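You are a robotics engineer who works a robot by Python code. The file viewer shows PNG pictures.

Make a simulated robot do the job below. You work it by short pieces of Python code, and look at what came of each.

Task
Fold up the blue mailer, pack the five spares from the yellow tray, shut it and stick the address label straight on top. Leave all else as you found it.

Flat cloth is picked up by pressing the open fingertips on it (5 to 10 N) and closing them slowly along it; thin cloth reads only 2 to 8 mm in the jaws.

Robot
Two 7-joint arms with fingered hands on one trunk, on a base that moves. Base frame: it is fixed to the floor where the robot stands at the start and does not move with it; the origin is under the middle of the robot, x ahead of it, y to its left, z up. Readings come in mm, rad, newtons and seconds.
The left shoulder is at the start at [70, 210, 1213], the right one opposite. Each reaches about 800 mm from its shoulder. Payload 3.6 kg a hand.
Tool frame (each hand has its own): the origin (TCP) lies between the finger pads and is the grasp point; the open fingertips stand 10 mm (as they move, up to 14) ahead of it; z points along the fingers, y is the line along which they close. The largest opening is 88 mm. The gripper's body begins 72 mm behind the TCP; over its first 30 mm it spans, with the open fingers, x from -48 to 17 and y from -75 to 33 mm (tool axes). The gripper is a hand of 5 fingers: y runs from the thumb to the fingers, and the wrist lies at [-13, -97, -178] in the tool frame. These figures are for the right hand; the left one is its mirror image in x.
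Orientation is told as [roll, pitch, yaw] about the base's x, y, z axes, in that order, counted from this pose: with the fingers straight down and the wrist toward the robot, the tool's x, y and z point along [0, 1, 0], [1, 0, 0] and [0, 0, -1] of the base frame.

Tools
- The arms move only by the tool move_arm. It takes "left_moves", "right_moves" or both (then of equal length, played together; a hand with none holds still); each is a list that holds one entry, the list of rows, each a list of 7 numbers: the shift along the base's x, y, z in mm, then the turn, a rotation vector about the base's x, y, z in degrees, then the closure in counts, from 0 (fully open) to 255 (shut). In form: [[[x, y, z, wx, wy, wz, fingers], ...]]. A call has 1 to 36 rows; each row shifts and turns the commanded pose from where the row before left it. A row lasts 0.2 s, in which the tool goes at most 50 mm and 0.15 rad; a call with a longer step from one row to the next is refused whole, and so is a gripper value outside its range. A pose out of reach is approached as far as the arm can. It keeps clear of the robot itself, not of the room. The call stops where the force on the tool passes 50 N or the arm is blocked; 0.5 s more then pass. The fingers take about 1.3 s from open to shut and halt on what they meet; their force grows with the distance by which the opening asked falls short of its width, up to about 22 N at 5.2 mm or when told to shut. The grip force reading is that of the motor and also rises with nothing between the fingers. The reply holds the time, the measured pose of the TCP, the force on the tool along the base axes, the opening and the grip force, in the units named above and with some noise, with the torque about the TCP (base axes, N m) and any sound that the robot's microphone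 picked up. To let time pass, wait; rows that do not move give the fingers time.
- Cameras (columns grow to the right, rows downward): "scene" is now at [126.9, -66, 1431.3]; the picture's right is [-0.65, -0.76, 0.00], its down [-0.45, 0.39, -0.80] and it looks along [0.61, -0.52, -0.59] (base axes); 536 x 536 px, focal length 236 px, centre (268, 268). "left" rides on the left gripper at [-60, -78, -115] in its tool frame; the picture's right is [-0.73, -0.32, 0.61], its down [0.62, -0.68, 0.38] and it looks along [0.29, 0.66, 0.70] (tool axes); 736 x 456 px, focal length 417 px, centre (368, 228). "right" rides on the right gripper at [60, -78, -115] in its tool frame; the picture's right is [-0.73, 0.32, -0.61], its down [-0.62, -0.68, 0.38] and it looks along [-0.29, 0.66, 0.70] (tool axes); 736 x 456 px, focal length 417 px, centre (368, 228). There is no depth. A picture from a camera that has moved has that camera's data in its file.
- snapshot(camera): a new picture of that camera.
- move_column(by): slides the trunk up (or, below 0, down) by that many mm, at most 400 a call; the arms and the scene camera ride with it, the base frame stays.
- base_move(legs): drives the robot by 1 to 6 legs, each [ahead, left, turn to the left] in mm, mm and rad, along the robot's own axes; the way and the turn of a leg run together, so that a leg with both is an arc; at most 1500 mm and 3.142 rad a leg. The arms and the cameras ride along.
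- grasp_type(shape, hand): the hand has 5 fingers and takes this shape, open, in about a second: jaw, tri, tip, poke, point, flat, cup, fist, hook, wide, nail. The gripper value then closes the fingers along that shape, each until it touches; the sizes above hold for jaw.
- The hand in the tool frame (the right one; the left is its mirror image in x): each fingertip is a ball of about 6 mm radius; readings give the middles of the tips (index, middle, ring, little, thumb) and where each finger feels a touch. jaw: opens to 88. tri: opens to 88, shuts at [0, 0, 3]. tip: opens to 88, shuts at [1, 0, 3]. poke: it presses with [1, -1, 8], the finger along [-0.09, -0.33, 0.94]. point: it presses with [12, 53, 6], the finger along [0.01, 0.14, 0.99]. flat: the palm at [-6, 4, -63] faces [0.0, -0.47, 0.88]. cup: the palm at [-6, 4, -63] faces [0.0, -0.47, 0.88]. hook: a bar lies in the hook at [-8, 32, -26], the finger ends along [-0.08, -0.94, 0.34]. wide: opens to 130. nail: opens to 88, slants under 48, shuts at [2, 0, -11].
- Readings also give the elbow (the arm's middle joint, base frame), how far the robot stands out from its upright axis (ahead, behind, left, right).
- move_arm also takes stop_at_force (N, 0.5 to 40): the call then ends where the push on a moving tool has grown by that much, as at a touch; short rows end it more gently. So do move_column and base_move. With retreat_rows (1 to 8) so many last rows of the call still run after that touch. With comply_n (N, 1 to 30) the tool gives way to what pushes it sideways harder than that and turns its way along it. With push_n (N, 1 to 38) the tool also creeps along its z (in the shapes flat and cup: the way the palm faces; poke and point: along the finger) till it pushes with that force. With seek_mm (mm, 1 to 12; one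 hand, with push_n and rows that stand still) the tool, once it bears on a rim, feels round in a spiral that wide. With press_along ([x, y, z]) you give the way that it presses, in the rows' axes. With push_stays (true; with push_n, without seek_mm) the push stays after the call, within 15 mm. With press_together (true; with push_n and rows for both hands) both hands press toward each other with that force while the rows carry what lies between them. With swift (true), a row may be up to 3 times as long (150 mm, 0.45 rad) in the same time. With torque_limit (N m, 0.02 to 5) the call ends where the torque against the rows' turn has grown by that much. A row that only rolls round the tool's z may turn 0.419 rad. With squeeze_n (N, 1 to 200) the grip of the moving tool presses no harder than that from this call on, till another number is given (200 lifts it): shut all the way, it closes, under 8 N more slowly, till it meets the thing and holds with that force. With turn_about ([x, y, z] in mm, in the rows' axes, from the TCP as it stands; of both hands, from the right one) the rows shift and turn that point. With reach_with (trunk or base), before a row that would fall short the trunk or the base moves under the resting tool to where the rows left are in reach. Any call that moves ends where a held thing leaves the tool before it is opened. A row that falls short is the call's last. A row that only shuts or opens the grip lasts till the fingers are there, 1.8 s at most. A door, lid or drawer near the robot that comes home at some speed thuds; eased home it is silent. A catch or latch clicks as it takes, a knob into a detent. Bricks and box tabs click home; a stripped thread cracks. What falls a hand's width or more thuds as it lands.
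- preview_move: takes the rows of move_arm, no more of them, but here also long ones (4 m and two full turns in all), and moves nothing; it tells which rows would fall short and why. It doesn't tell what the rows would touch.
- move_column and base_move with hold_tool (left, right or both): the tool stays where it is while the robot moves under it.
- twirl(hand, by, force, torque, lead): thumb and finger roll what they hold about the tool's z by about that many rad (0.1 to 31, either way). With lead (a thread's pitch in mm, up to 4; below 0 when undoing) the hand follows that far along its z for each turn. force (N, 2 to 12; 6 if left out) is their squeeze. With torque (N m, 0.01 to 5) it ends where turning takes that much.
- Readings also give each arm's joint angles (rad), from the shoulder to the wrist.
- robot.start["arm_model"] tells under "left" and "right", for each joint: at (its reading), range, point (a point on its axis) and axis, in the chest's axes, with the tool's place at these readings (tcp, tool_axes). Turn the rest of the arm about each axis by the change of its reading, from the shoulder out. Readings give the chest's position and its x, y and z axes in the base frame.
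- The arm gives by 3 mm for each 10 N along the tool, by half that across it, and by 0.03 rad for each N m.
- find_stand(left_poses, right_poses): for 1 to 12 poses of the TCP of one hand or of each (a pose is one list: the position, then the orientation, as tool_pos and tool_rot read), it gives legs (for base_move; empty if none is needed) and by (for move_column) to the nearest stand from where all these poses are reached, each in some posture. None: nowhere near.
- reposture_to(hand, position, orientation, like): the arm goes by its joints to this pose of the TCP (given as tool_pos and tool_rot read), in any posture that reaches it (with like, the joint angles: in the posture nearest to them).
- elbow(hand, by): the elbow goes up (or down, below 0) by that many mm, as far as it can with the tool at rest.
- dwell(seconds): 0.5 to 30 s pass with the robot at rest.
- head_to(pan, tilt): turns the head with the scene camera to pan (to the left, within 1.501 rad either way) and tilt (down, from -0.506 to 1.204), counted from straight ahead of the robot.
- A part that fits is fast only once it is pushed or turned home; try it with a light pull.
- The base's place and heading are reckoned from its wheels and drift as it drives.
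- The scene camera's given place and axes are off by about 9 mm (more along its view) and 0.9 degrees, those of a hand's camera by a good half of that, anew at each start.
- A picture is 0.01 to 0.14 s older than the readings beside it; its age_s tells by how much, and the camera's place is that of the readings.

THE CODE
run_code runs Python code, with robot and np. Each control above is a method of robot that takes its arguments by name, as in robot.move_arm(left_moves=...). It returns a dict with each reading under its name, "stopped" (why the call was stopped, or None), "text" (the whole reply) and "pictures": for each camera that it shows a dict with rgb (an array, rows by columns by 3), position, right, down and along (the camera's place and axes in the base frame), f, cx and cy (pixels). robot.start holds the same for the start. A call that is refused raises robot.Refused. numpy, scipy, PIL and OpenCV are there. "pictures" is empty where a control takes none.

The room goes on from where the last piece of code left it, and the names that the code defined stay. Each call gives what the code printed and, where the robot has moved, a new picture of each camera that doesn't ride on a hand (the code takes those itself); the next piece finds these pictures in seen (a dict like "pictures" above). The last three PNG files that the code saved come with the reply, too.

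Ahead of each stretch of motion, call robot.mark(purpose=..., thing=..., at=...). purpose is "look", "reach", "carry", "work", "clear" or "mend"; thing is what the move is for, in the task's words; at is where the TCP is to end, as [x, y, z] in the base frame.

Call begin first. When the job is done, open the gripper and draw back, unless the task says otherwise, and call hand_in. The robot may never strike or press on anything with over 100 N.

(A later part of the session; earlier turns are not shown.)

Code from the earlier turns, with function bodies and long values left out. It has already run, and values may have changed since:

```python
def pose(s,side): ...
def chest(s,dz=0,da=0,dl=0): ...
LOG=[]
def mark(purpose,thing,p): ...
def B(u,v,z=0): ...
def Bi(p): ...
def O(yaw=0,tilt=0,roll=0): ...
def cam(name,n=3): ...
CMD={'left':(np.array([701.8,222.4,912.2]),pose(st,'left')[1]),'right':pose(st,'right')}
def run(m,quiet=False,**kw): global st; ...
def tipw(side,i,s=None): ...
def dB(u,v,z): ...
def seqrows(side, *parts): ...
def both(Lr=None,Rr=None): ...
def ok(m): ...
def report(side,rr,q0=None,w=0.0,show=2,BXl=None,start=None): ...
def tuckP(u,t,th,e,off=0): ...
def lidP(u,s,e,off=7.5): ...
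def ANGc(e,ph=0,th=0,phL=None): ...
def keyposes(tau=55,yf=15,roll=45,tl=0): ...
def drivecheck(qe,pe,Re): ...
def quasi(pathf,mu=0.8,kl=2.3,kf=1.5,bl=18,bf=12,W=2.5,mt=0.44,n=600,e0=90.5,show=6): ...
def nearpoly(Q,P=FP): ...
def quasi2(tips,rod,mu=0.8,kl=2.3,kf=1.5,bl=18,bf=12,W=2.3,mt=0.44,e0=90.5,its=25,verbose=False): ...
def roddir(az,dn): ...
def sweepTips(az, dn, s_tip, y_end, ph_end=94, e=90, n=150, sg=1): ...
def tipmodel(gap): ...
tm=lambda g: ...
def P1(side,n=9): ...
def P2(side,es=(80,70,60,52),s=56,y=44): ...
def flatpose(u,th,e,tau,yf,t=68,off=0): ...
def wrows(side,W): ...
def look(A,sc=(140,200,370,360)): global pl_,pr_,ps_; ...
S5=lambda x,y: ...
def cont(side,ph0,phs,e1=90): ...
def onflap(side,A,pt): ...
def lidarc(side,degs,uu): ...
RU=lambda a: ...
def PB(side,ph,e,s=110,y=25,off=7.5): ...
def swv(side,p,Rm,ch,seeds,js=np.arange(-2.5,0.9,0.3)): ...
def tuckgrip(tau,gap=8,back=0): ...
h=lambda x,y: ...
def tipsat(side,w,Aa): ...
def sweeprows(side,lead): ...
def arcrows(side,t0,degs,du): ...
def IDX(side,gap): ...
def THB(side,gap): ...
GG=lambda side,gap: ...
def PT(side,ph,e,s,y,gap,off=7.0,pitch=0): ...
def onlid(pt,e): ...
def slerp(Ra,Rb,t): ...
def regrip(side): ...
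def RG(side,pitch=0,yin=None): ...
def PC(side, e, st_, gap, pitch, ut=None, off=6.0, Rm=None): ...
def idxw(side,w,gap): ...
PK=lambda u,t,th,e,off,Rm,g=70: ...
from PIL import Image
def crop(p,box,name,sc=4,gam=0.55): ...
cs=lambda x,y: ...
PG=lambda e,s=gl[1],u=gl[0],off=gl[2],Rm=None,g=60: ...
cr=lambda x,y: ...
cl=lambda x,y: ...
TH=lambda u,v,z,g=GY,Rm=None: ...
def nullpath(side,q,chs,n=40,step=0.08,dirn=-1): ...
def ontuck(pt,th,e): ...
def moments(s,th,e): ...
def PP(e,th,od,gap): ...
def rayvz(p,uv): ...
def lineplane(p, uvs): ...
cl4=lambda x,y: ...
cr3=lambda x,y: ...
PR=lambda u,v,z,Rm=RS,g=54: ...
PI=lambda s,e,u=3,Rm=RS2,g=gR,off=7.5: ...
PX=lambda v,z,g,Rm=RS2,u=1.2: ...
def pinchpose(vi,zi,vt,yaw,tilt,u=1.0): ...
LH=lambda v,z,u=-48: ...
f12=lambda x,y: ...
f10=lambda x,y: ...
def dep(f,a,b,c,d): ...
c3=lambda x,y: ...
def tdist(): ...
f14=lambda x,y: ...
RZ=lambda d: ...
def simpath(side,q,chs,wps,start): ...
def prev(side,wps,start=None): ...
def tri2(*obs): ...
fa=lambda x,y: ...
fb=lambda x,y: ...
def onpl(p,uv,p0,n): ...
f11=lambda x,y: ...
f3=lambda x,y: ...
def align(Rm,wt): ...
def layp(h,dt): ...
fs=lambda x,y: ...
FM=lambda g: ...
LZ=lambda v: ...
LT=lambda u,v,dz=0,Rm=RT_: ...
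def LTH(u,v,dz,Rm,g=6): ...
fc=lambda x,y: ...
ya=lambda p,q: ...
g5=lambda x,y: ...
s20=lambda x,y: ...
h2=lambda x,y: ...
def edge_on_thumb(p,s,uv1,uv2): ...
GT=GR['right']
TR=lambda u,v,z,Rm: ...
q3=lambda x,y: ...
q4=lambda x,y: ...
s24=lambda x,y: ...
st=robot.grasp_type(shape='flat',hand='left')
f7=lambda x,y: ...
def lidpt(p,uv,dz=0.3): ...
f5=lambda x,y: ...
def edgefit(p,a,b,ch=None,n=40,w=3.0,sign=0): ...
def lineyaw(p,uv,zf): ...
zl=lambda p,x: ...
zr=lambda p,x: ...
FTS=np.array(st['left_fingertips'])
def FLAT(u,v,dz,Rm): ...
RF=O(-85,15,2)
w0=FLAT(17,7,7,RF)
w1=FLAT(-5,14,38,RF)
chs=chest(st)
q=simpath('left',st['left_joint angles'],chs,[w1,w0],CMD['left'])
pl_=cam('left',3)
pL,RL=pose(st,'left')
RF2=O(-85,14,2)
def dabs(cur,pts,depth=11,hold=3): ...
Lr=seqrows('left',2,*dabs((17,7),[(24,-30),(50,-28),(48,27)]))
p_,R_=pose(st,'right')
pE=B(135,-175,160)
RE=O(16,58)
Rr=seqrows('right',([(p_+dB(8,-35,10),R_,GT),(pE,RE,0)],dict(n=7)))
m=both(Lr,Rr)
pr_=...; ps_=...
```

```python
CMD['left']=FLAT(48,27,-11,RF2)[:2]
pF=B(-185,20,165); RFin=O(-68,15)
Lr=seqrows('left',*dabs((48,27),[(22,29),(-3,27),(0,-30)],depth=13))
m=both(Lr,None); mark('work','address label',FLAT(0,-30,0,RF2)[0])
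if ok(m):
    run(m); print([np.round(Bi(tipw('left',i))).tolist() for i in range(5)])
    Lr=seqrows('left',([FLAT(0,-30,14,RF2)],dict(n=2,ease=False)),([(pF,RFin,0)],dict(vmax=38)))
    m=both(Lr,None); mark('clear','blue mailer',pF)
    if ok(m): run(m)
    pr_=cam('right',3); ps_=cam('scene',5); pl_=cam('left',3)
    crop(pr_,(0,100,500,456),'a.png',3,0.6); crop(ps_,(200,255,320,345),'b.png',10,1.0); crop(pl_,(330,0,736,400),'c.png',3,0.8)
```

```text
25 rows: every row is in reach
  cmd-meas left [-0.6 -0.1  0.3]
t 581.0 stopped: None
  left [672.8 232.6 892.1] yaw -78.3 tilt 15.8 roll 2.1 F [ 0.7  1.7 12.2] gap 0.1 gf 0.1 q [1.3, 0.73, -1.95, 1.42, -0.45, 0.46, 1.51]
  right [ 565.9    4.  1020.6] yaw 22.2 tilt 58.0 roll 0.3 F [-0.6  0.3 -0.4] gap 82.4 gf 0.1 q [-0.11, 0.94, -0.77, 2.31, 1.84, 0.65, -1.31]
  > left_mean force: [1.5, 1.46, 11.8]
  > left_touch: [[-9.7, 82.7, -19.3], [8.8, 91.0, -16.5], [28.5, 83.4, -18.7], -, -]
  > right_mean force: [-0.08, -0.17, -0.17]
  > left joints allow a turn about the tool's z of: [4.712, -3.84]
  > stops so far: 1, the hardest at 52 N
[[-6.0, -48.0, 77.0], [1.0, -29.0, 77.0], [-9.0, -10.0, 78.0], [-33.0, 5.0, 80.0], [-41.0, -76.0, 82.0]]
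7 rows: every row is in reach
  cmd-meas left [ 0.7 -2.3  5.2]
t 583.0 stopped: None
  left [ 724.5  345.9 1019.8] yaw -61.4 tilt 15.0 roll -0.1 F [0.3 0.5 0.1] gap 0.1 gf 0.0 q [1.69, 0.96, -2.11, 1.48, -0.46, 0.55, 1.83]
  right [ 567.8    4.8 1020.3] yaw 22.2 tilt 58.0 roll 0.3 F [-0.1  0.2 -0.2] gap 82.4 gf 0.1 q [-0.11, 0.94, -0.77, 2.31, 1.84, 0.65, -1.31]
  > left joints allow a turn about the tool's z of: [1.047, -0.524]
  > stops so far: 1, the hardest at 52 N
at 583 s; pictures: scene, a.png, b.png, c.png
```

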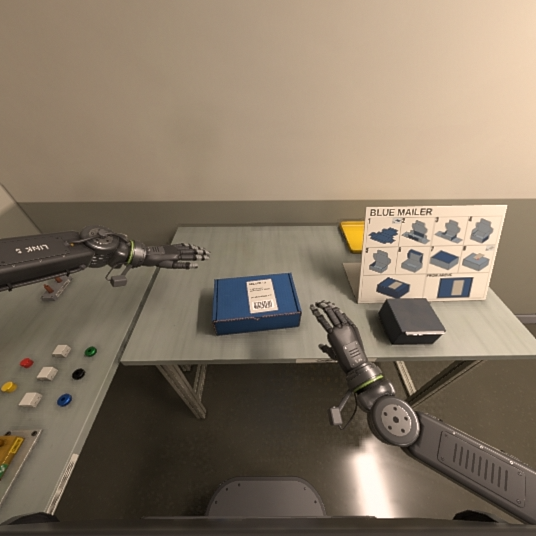

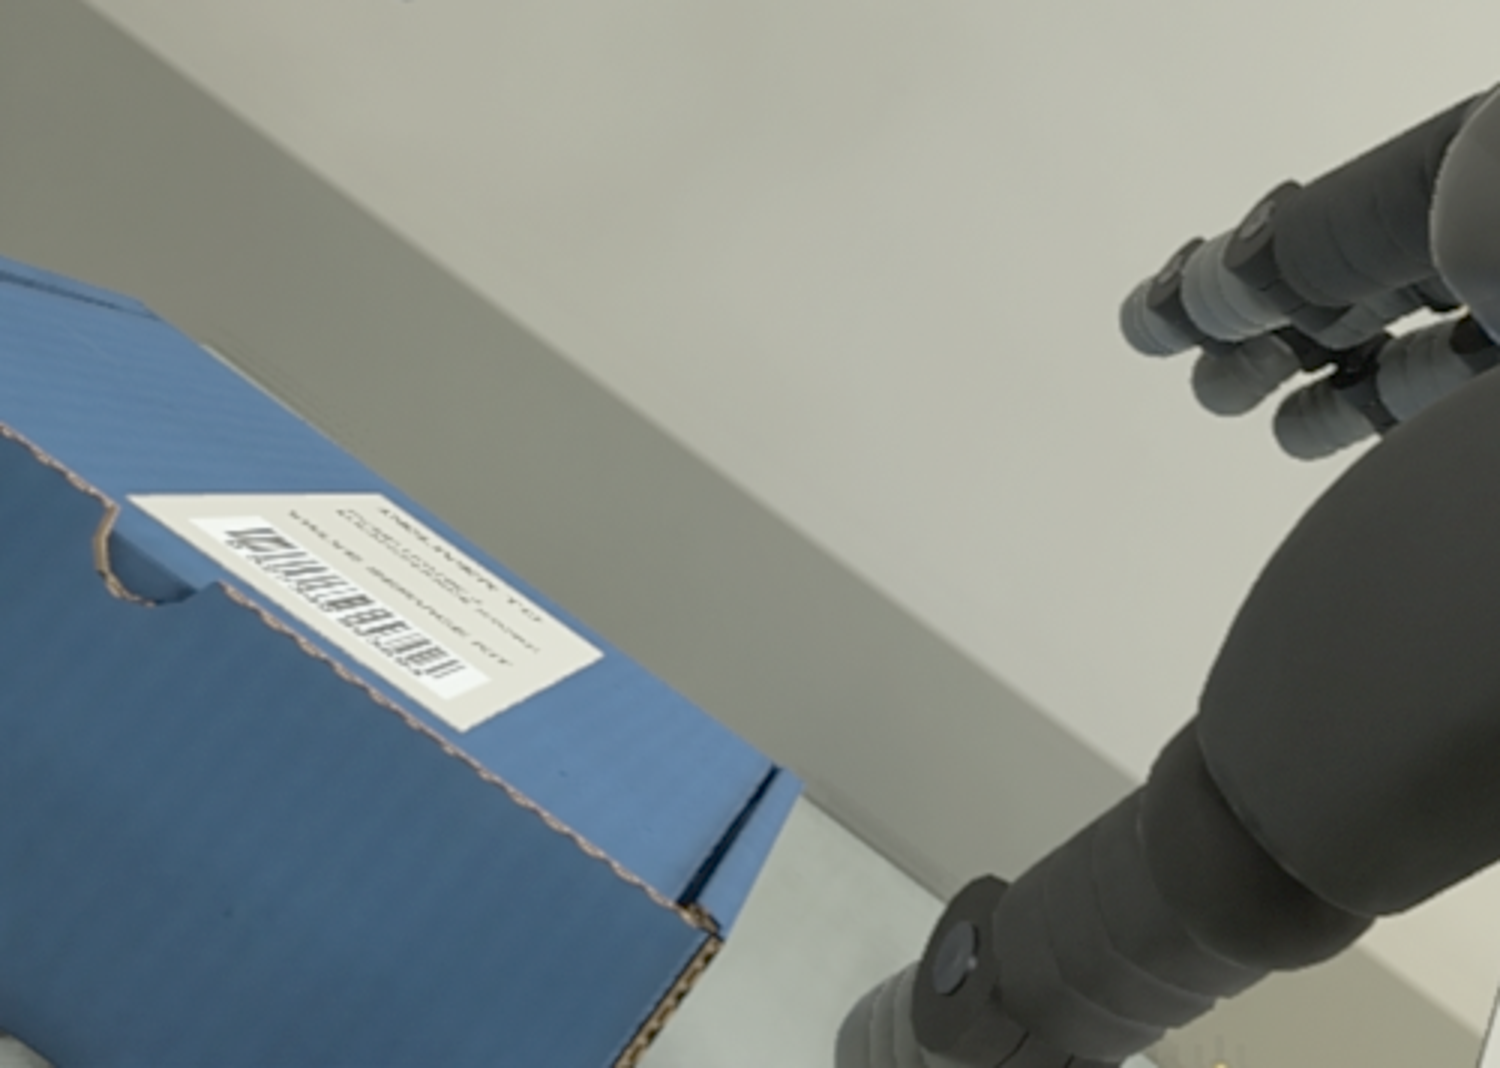

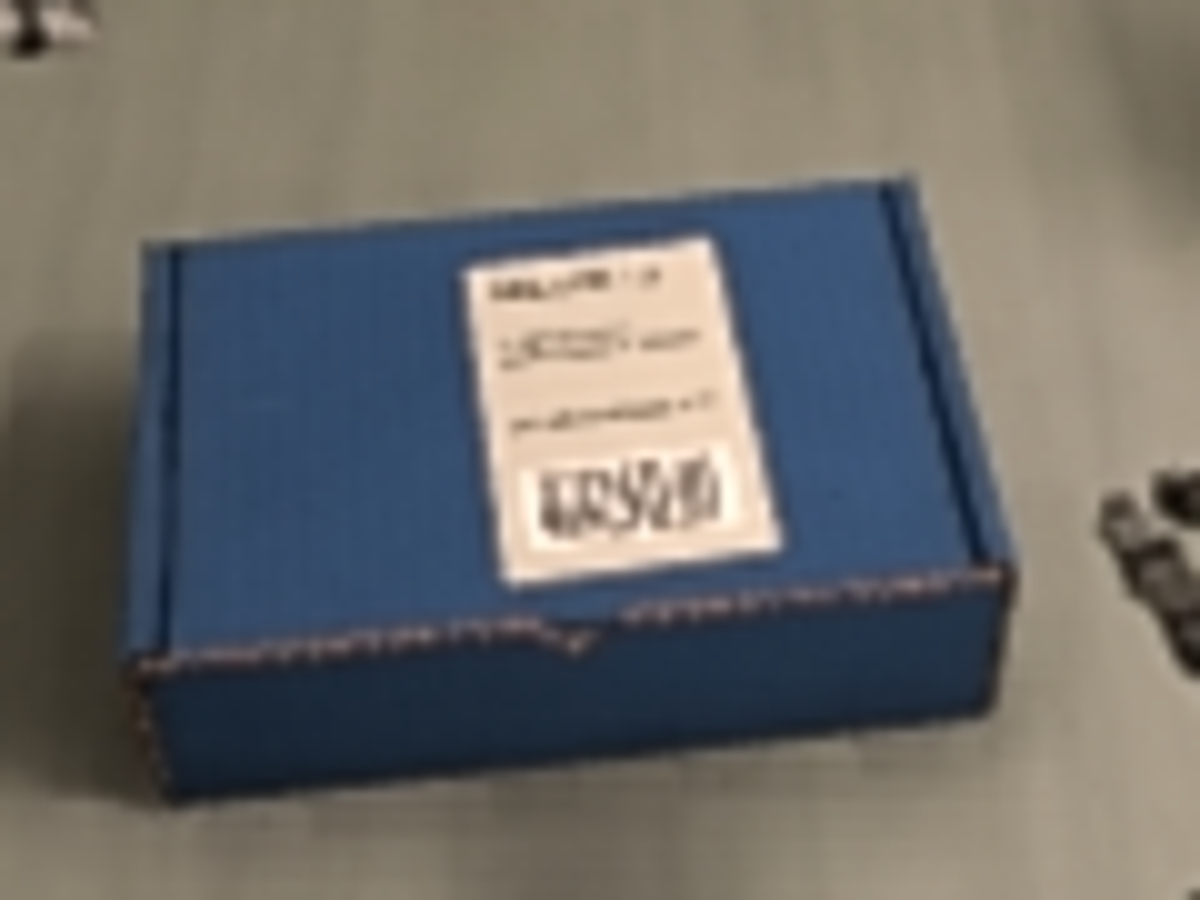

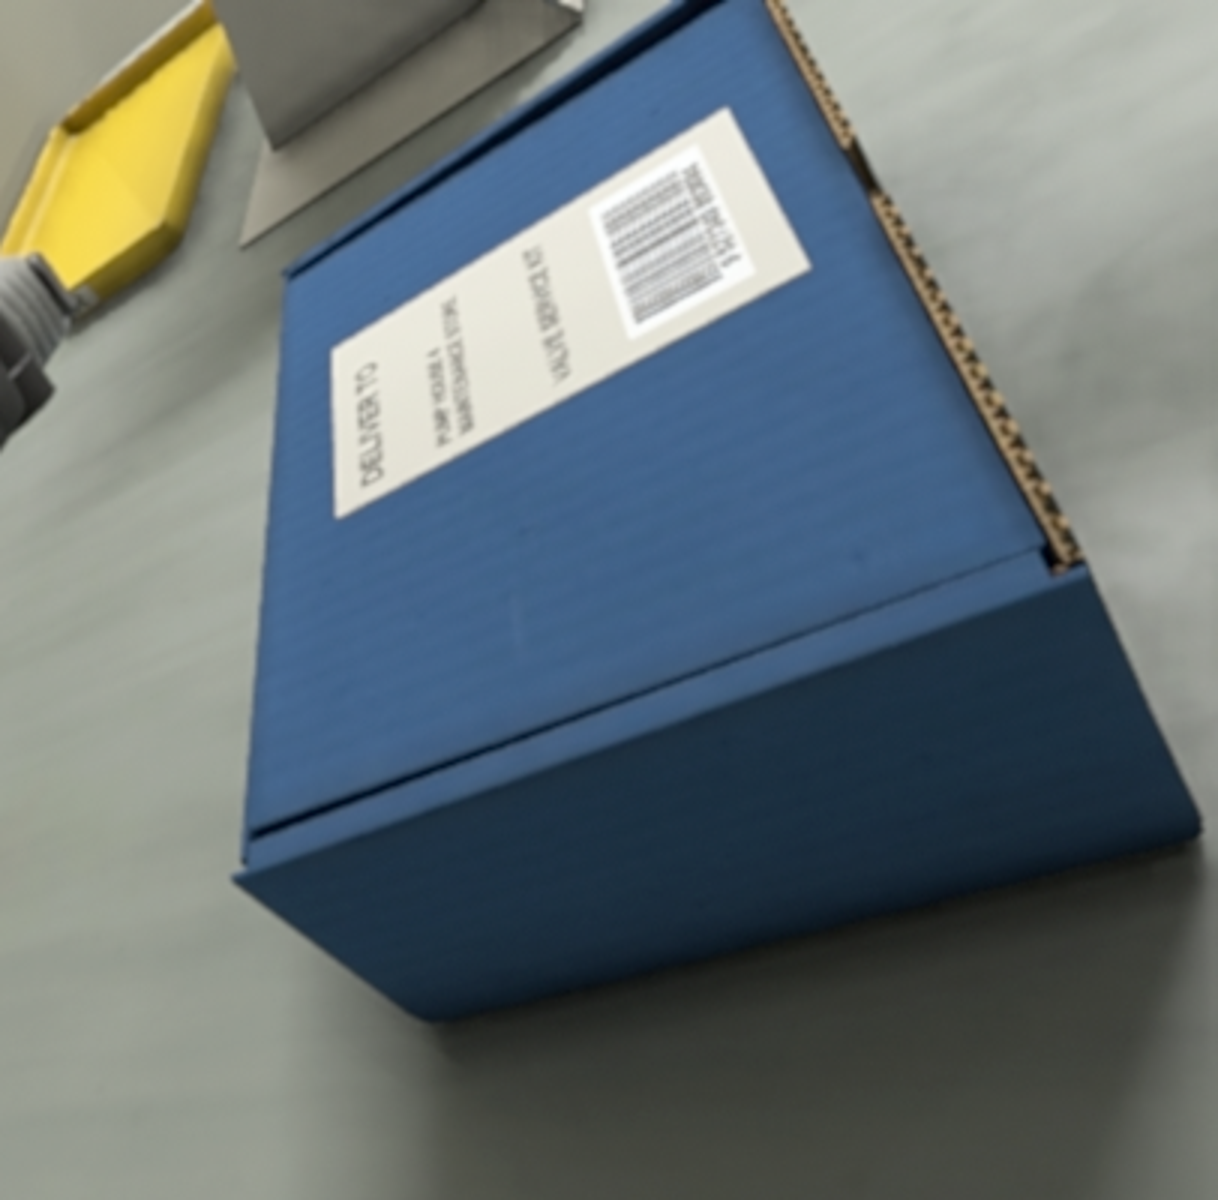

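```python
g3=lambda x,y:(330+x/3,y/3)
r={}
for k,a,b in [('far',(336,520),(331,349)),('left',(336,520),(811,267)),('right',(331,349),(727,106)),('near',(811,267),(727,106))]:
    r[k]=lineyaw(pl_,edgefit(pl_,g3(*a),g3(*b)),zl); print('label',k,r[k])
print('lid back',lineyaw(pl_,edgefit(pl_,g3(285,290),g3(243,850)),zr))
print('left wall',lineyaw(pl_,edgefit(pl_,g3(255,833),g3(700,672),ch=[0,0,1],w=2,sign=-1),zl))
for s_ in LOG:
    for line in s_['text'].split('\n'):
        if any(w in line.lower() for w in ('click','thud','crack','sound','heard')): print(s_['time_s'],line[:140])
print(st['stops so far'])
Image.fromarray(robot.start['pictures']['scene']['rgb']).resize((1072,1072),Image.BICUBIC).save('a.png')
Image.fromarray(np.asarray(ps_['rgb']).astype('uint8')).resize((1072,1072),Image.BICUBIC).save('b.png')
```

```text
label far (np.float64(2.53), array([15.1, 53.3, 76.9]))
label left (np.float64(3.11), array([-17.9,  -9.7,  74.8]))
label right (np.float64(3.12), array([58.4, -5.8, 74.9]))
label near (np.float64(2.59), array([ 20.9, -60.8,  73.1]))
lid back (np.float64(0.24), array([-20.6,  73.9,  77.3]))
left wall (np.float64(1.36), array([-108.1,   19.2,   75.7]))
212.9 heard: click, click
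255.4 heard: click, click
1, the hardest at 52 N
at 583 s; pictures: a.png, b.png
```

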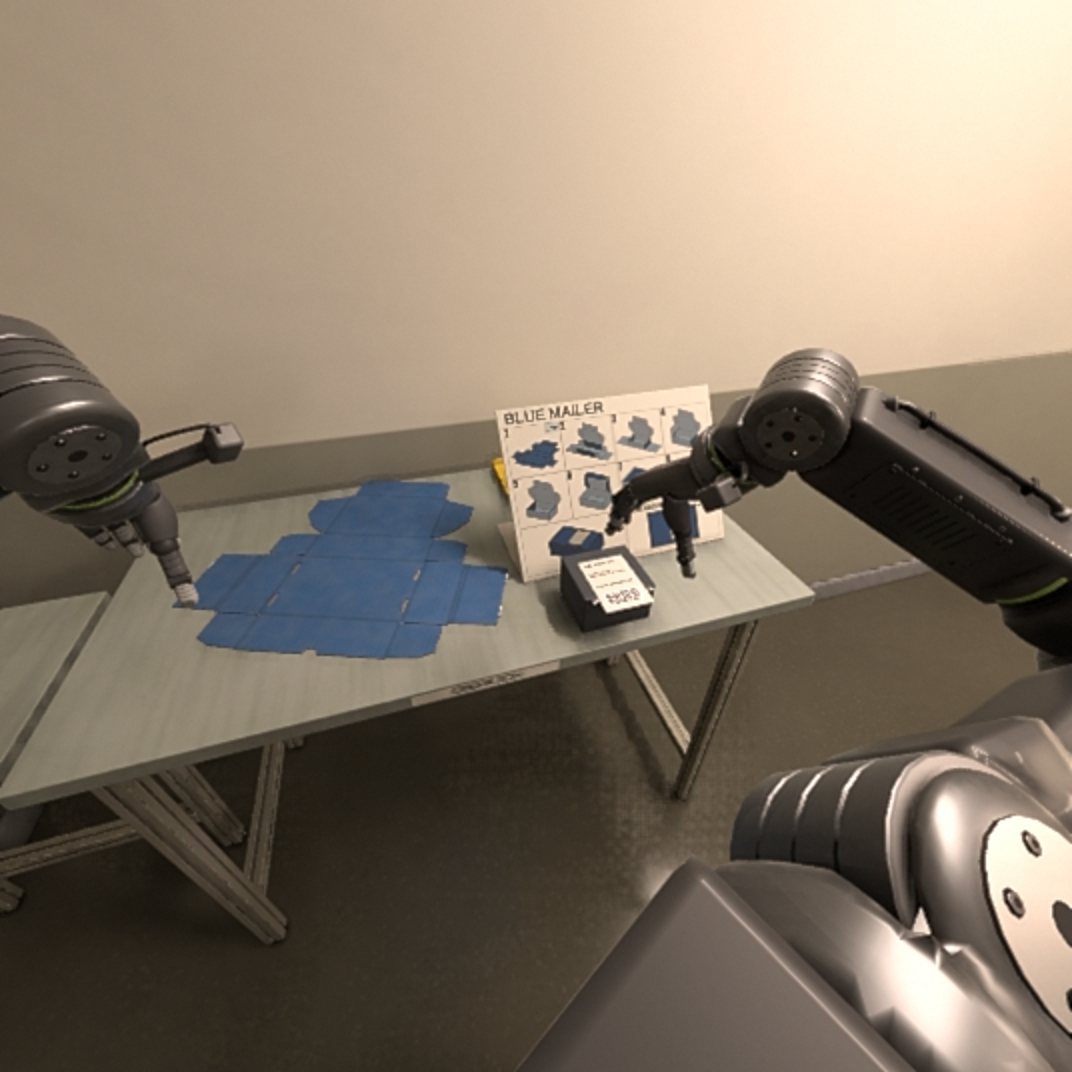

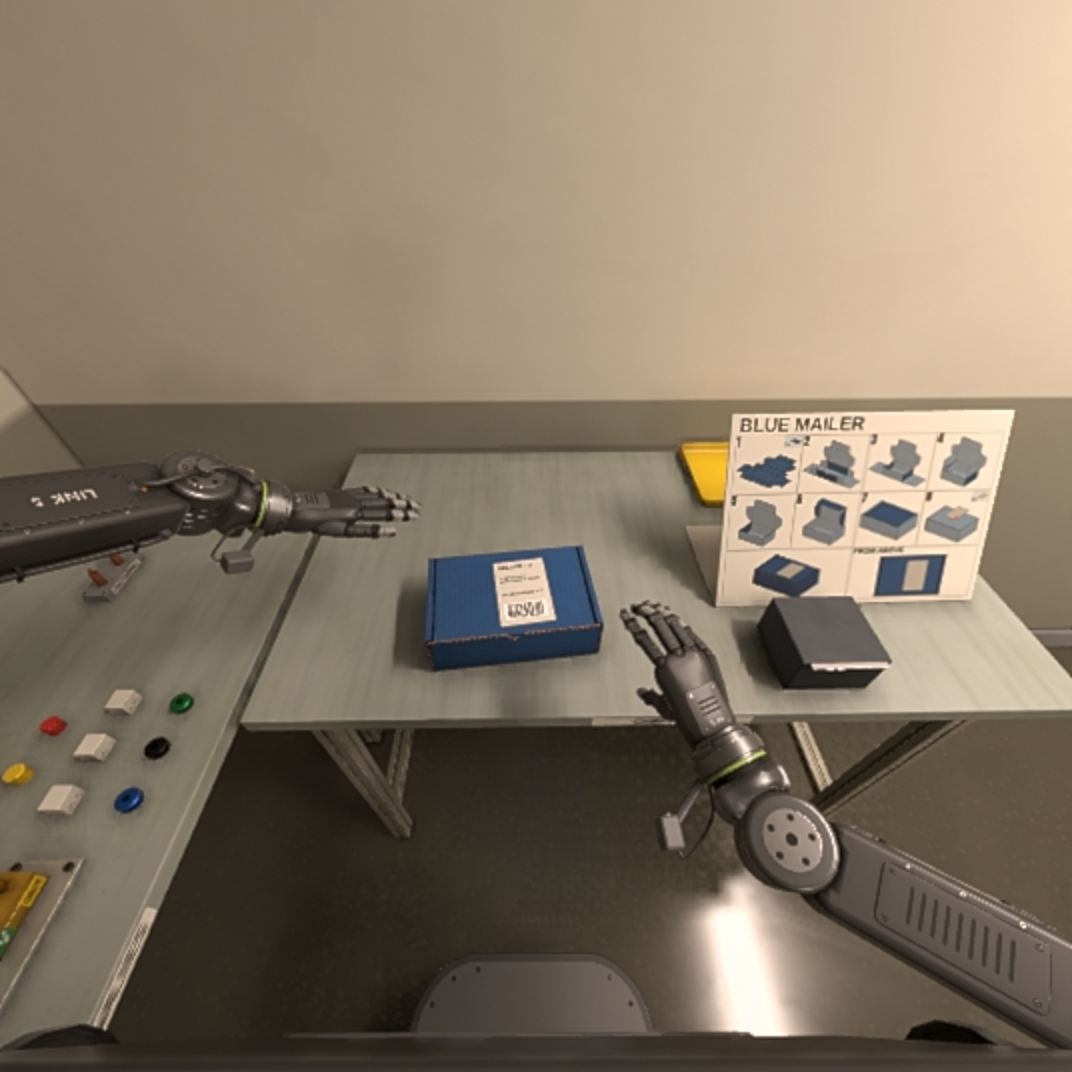

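Request:
hand_in()

```text
Handed in.
```

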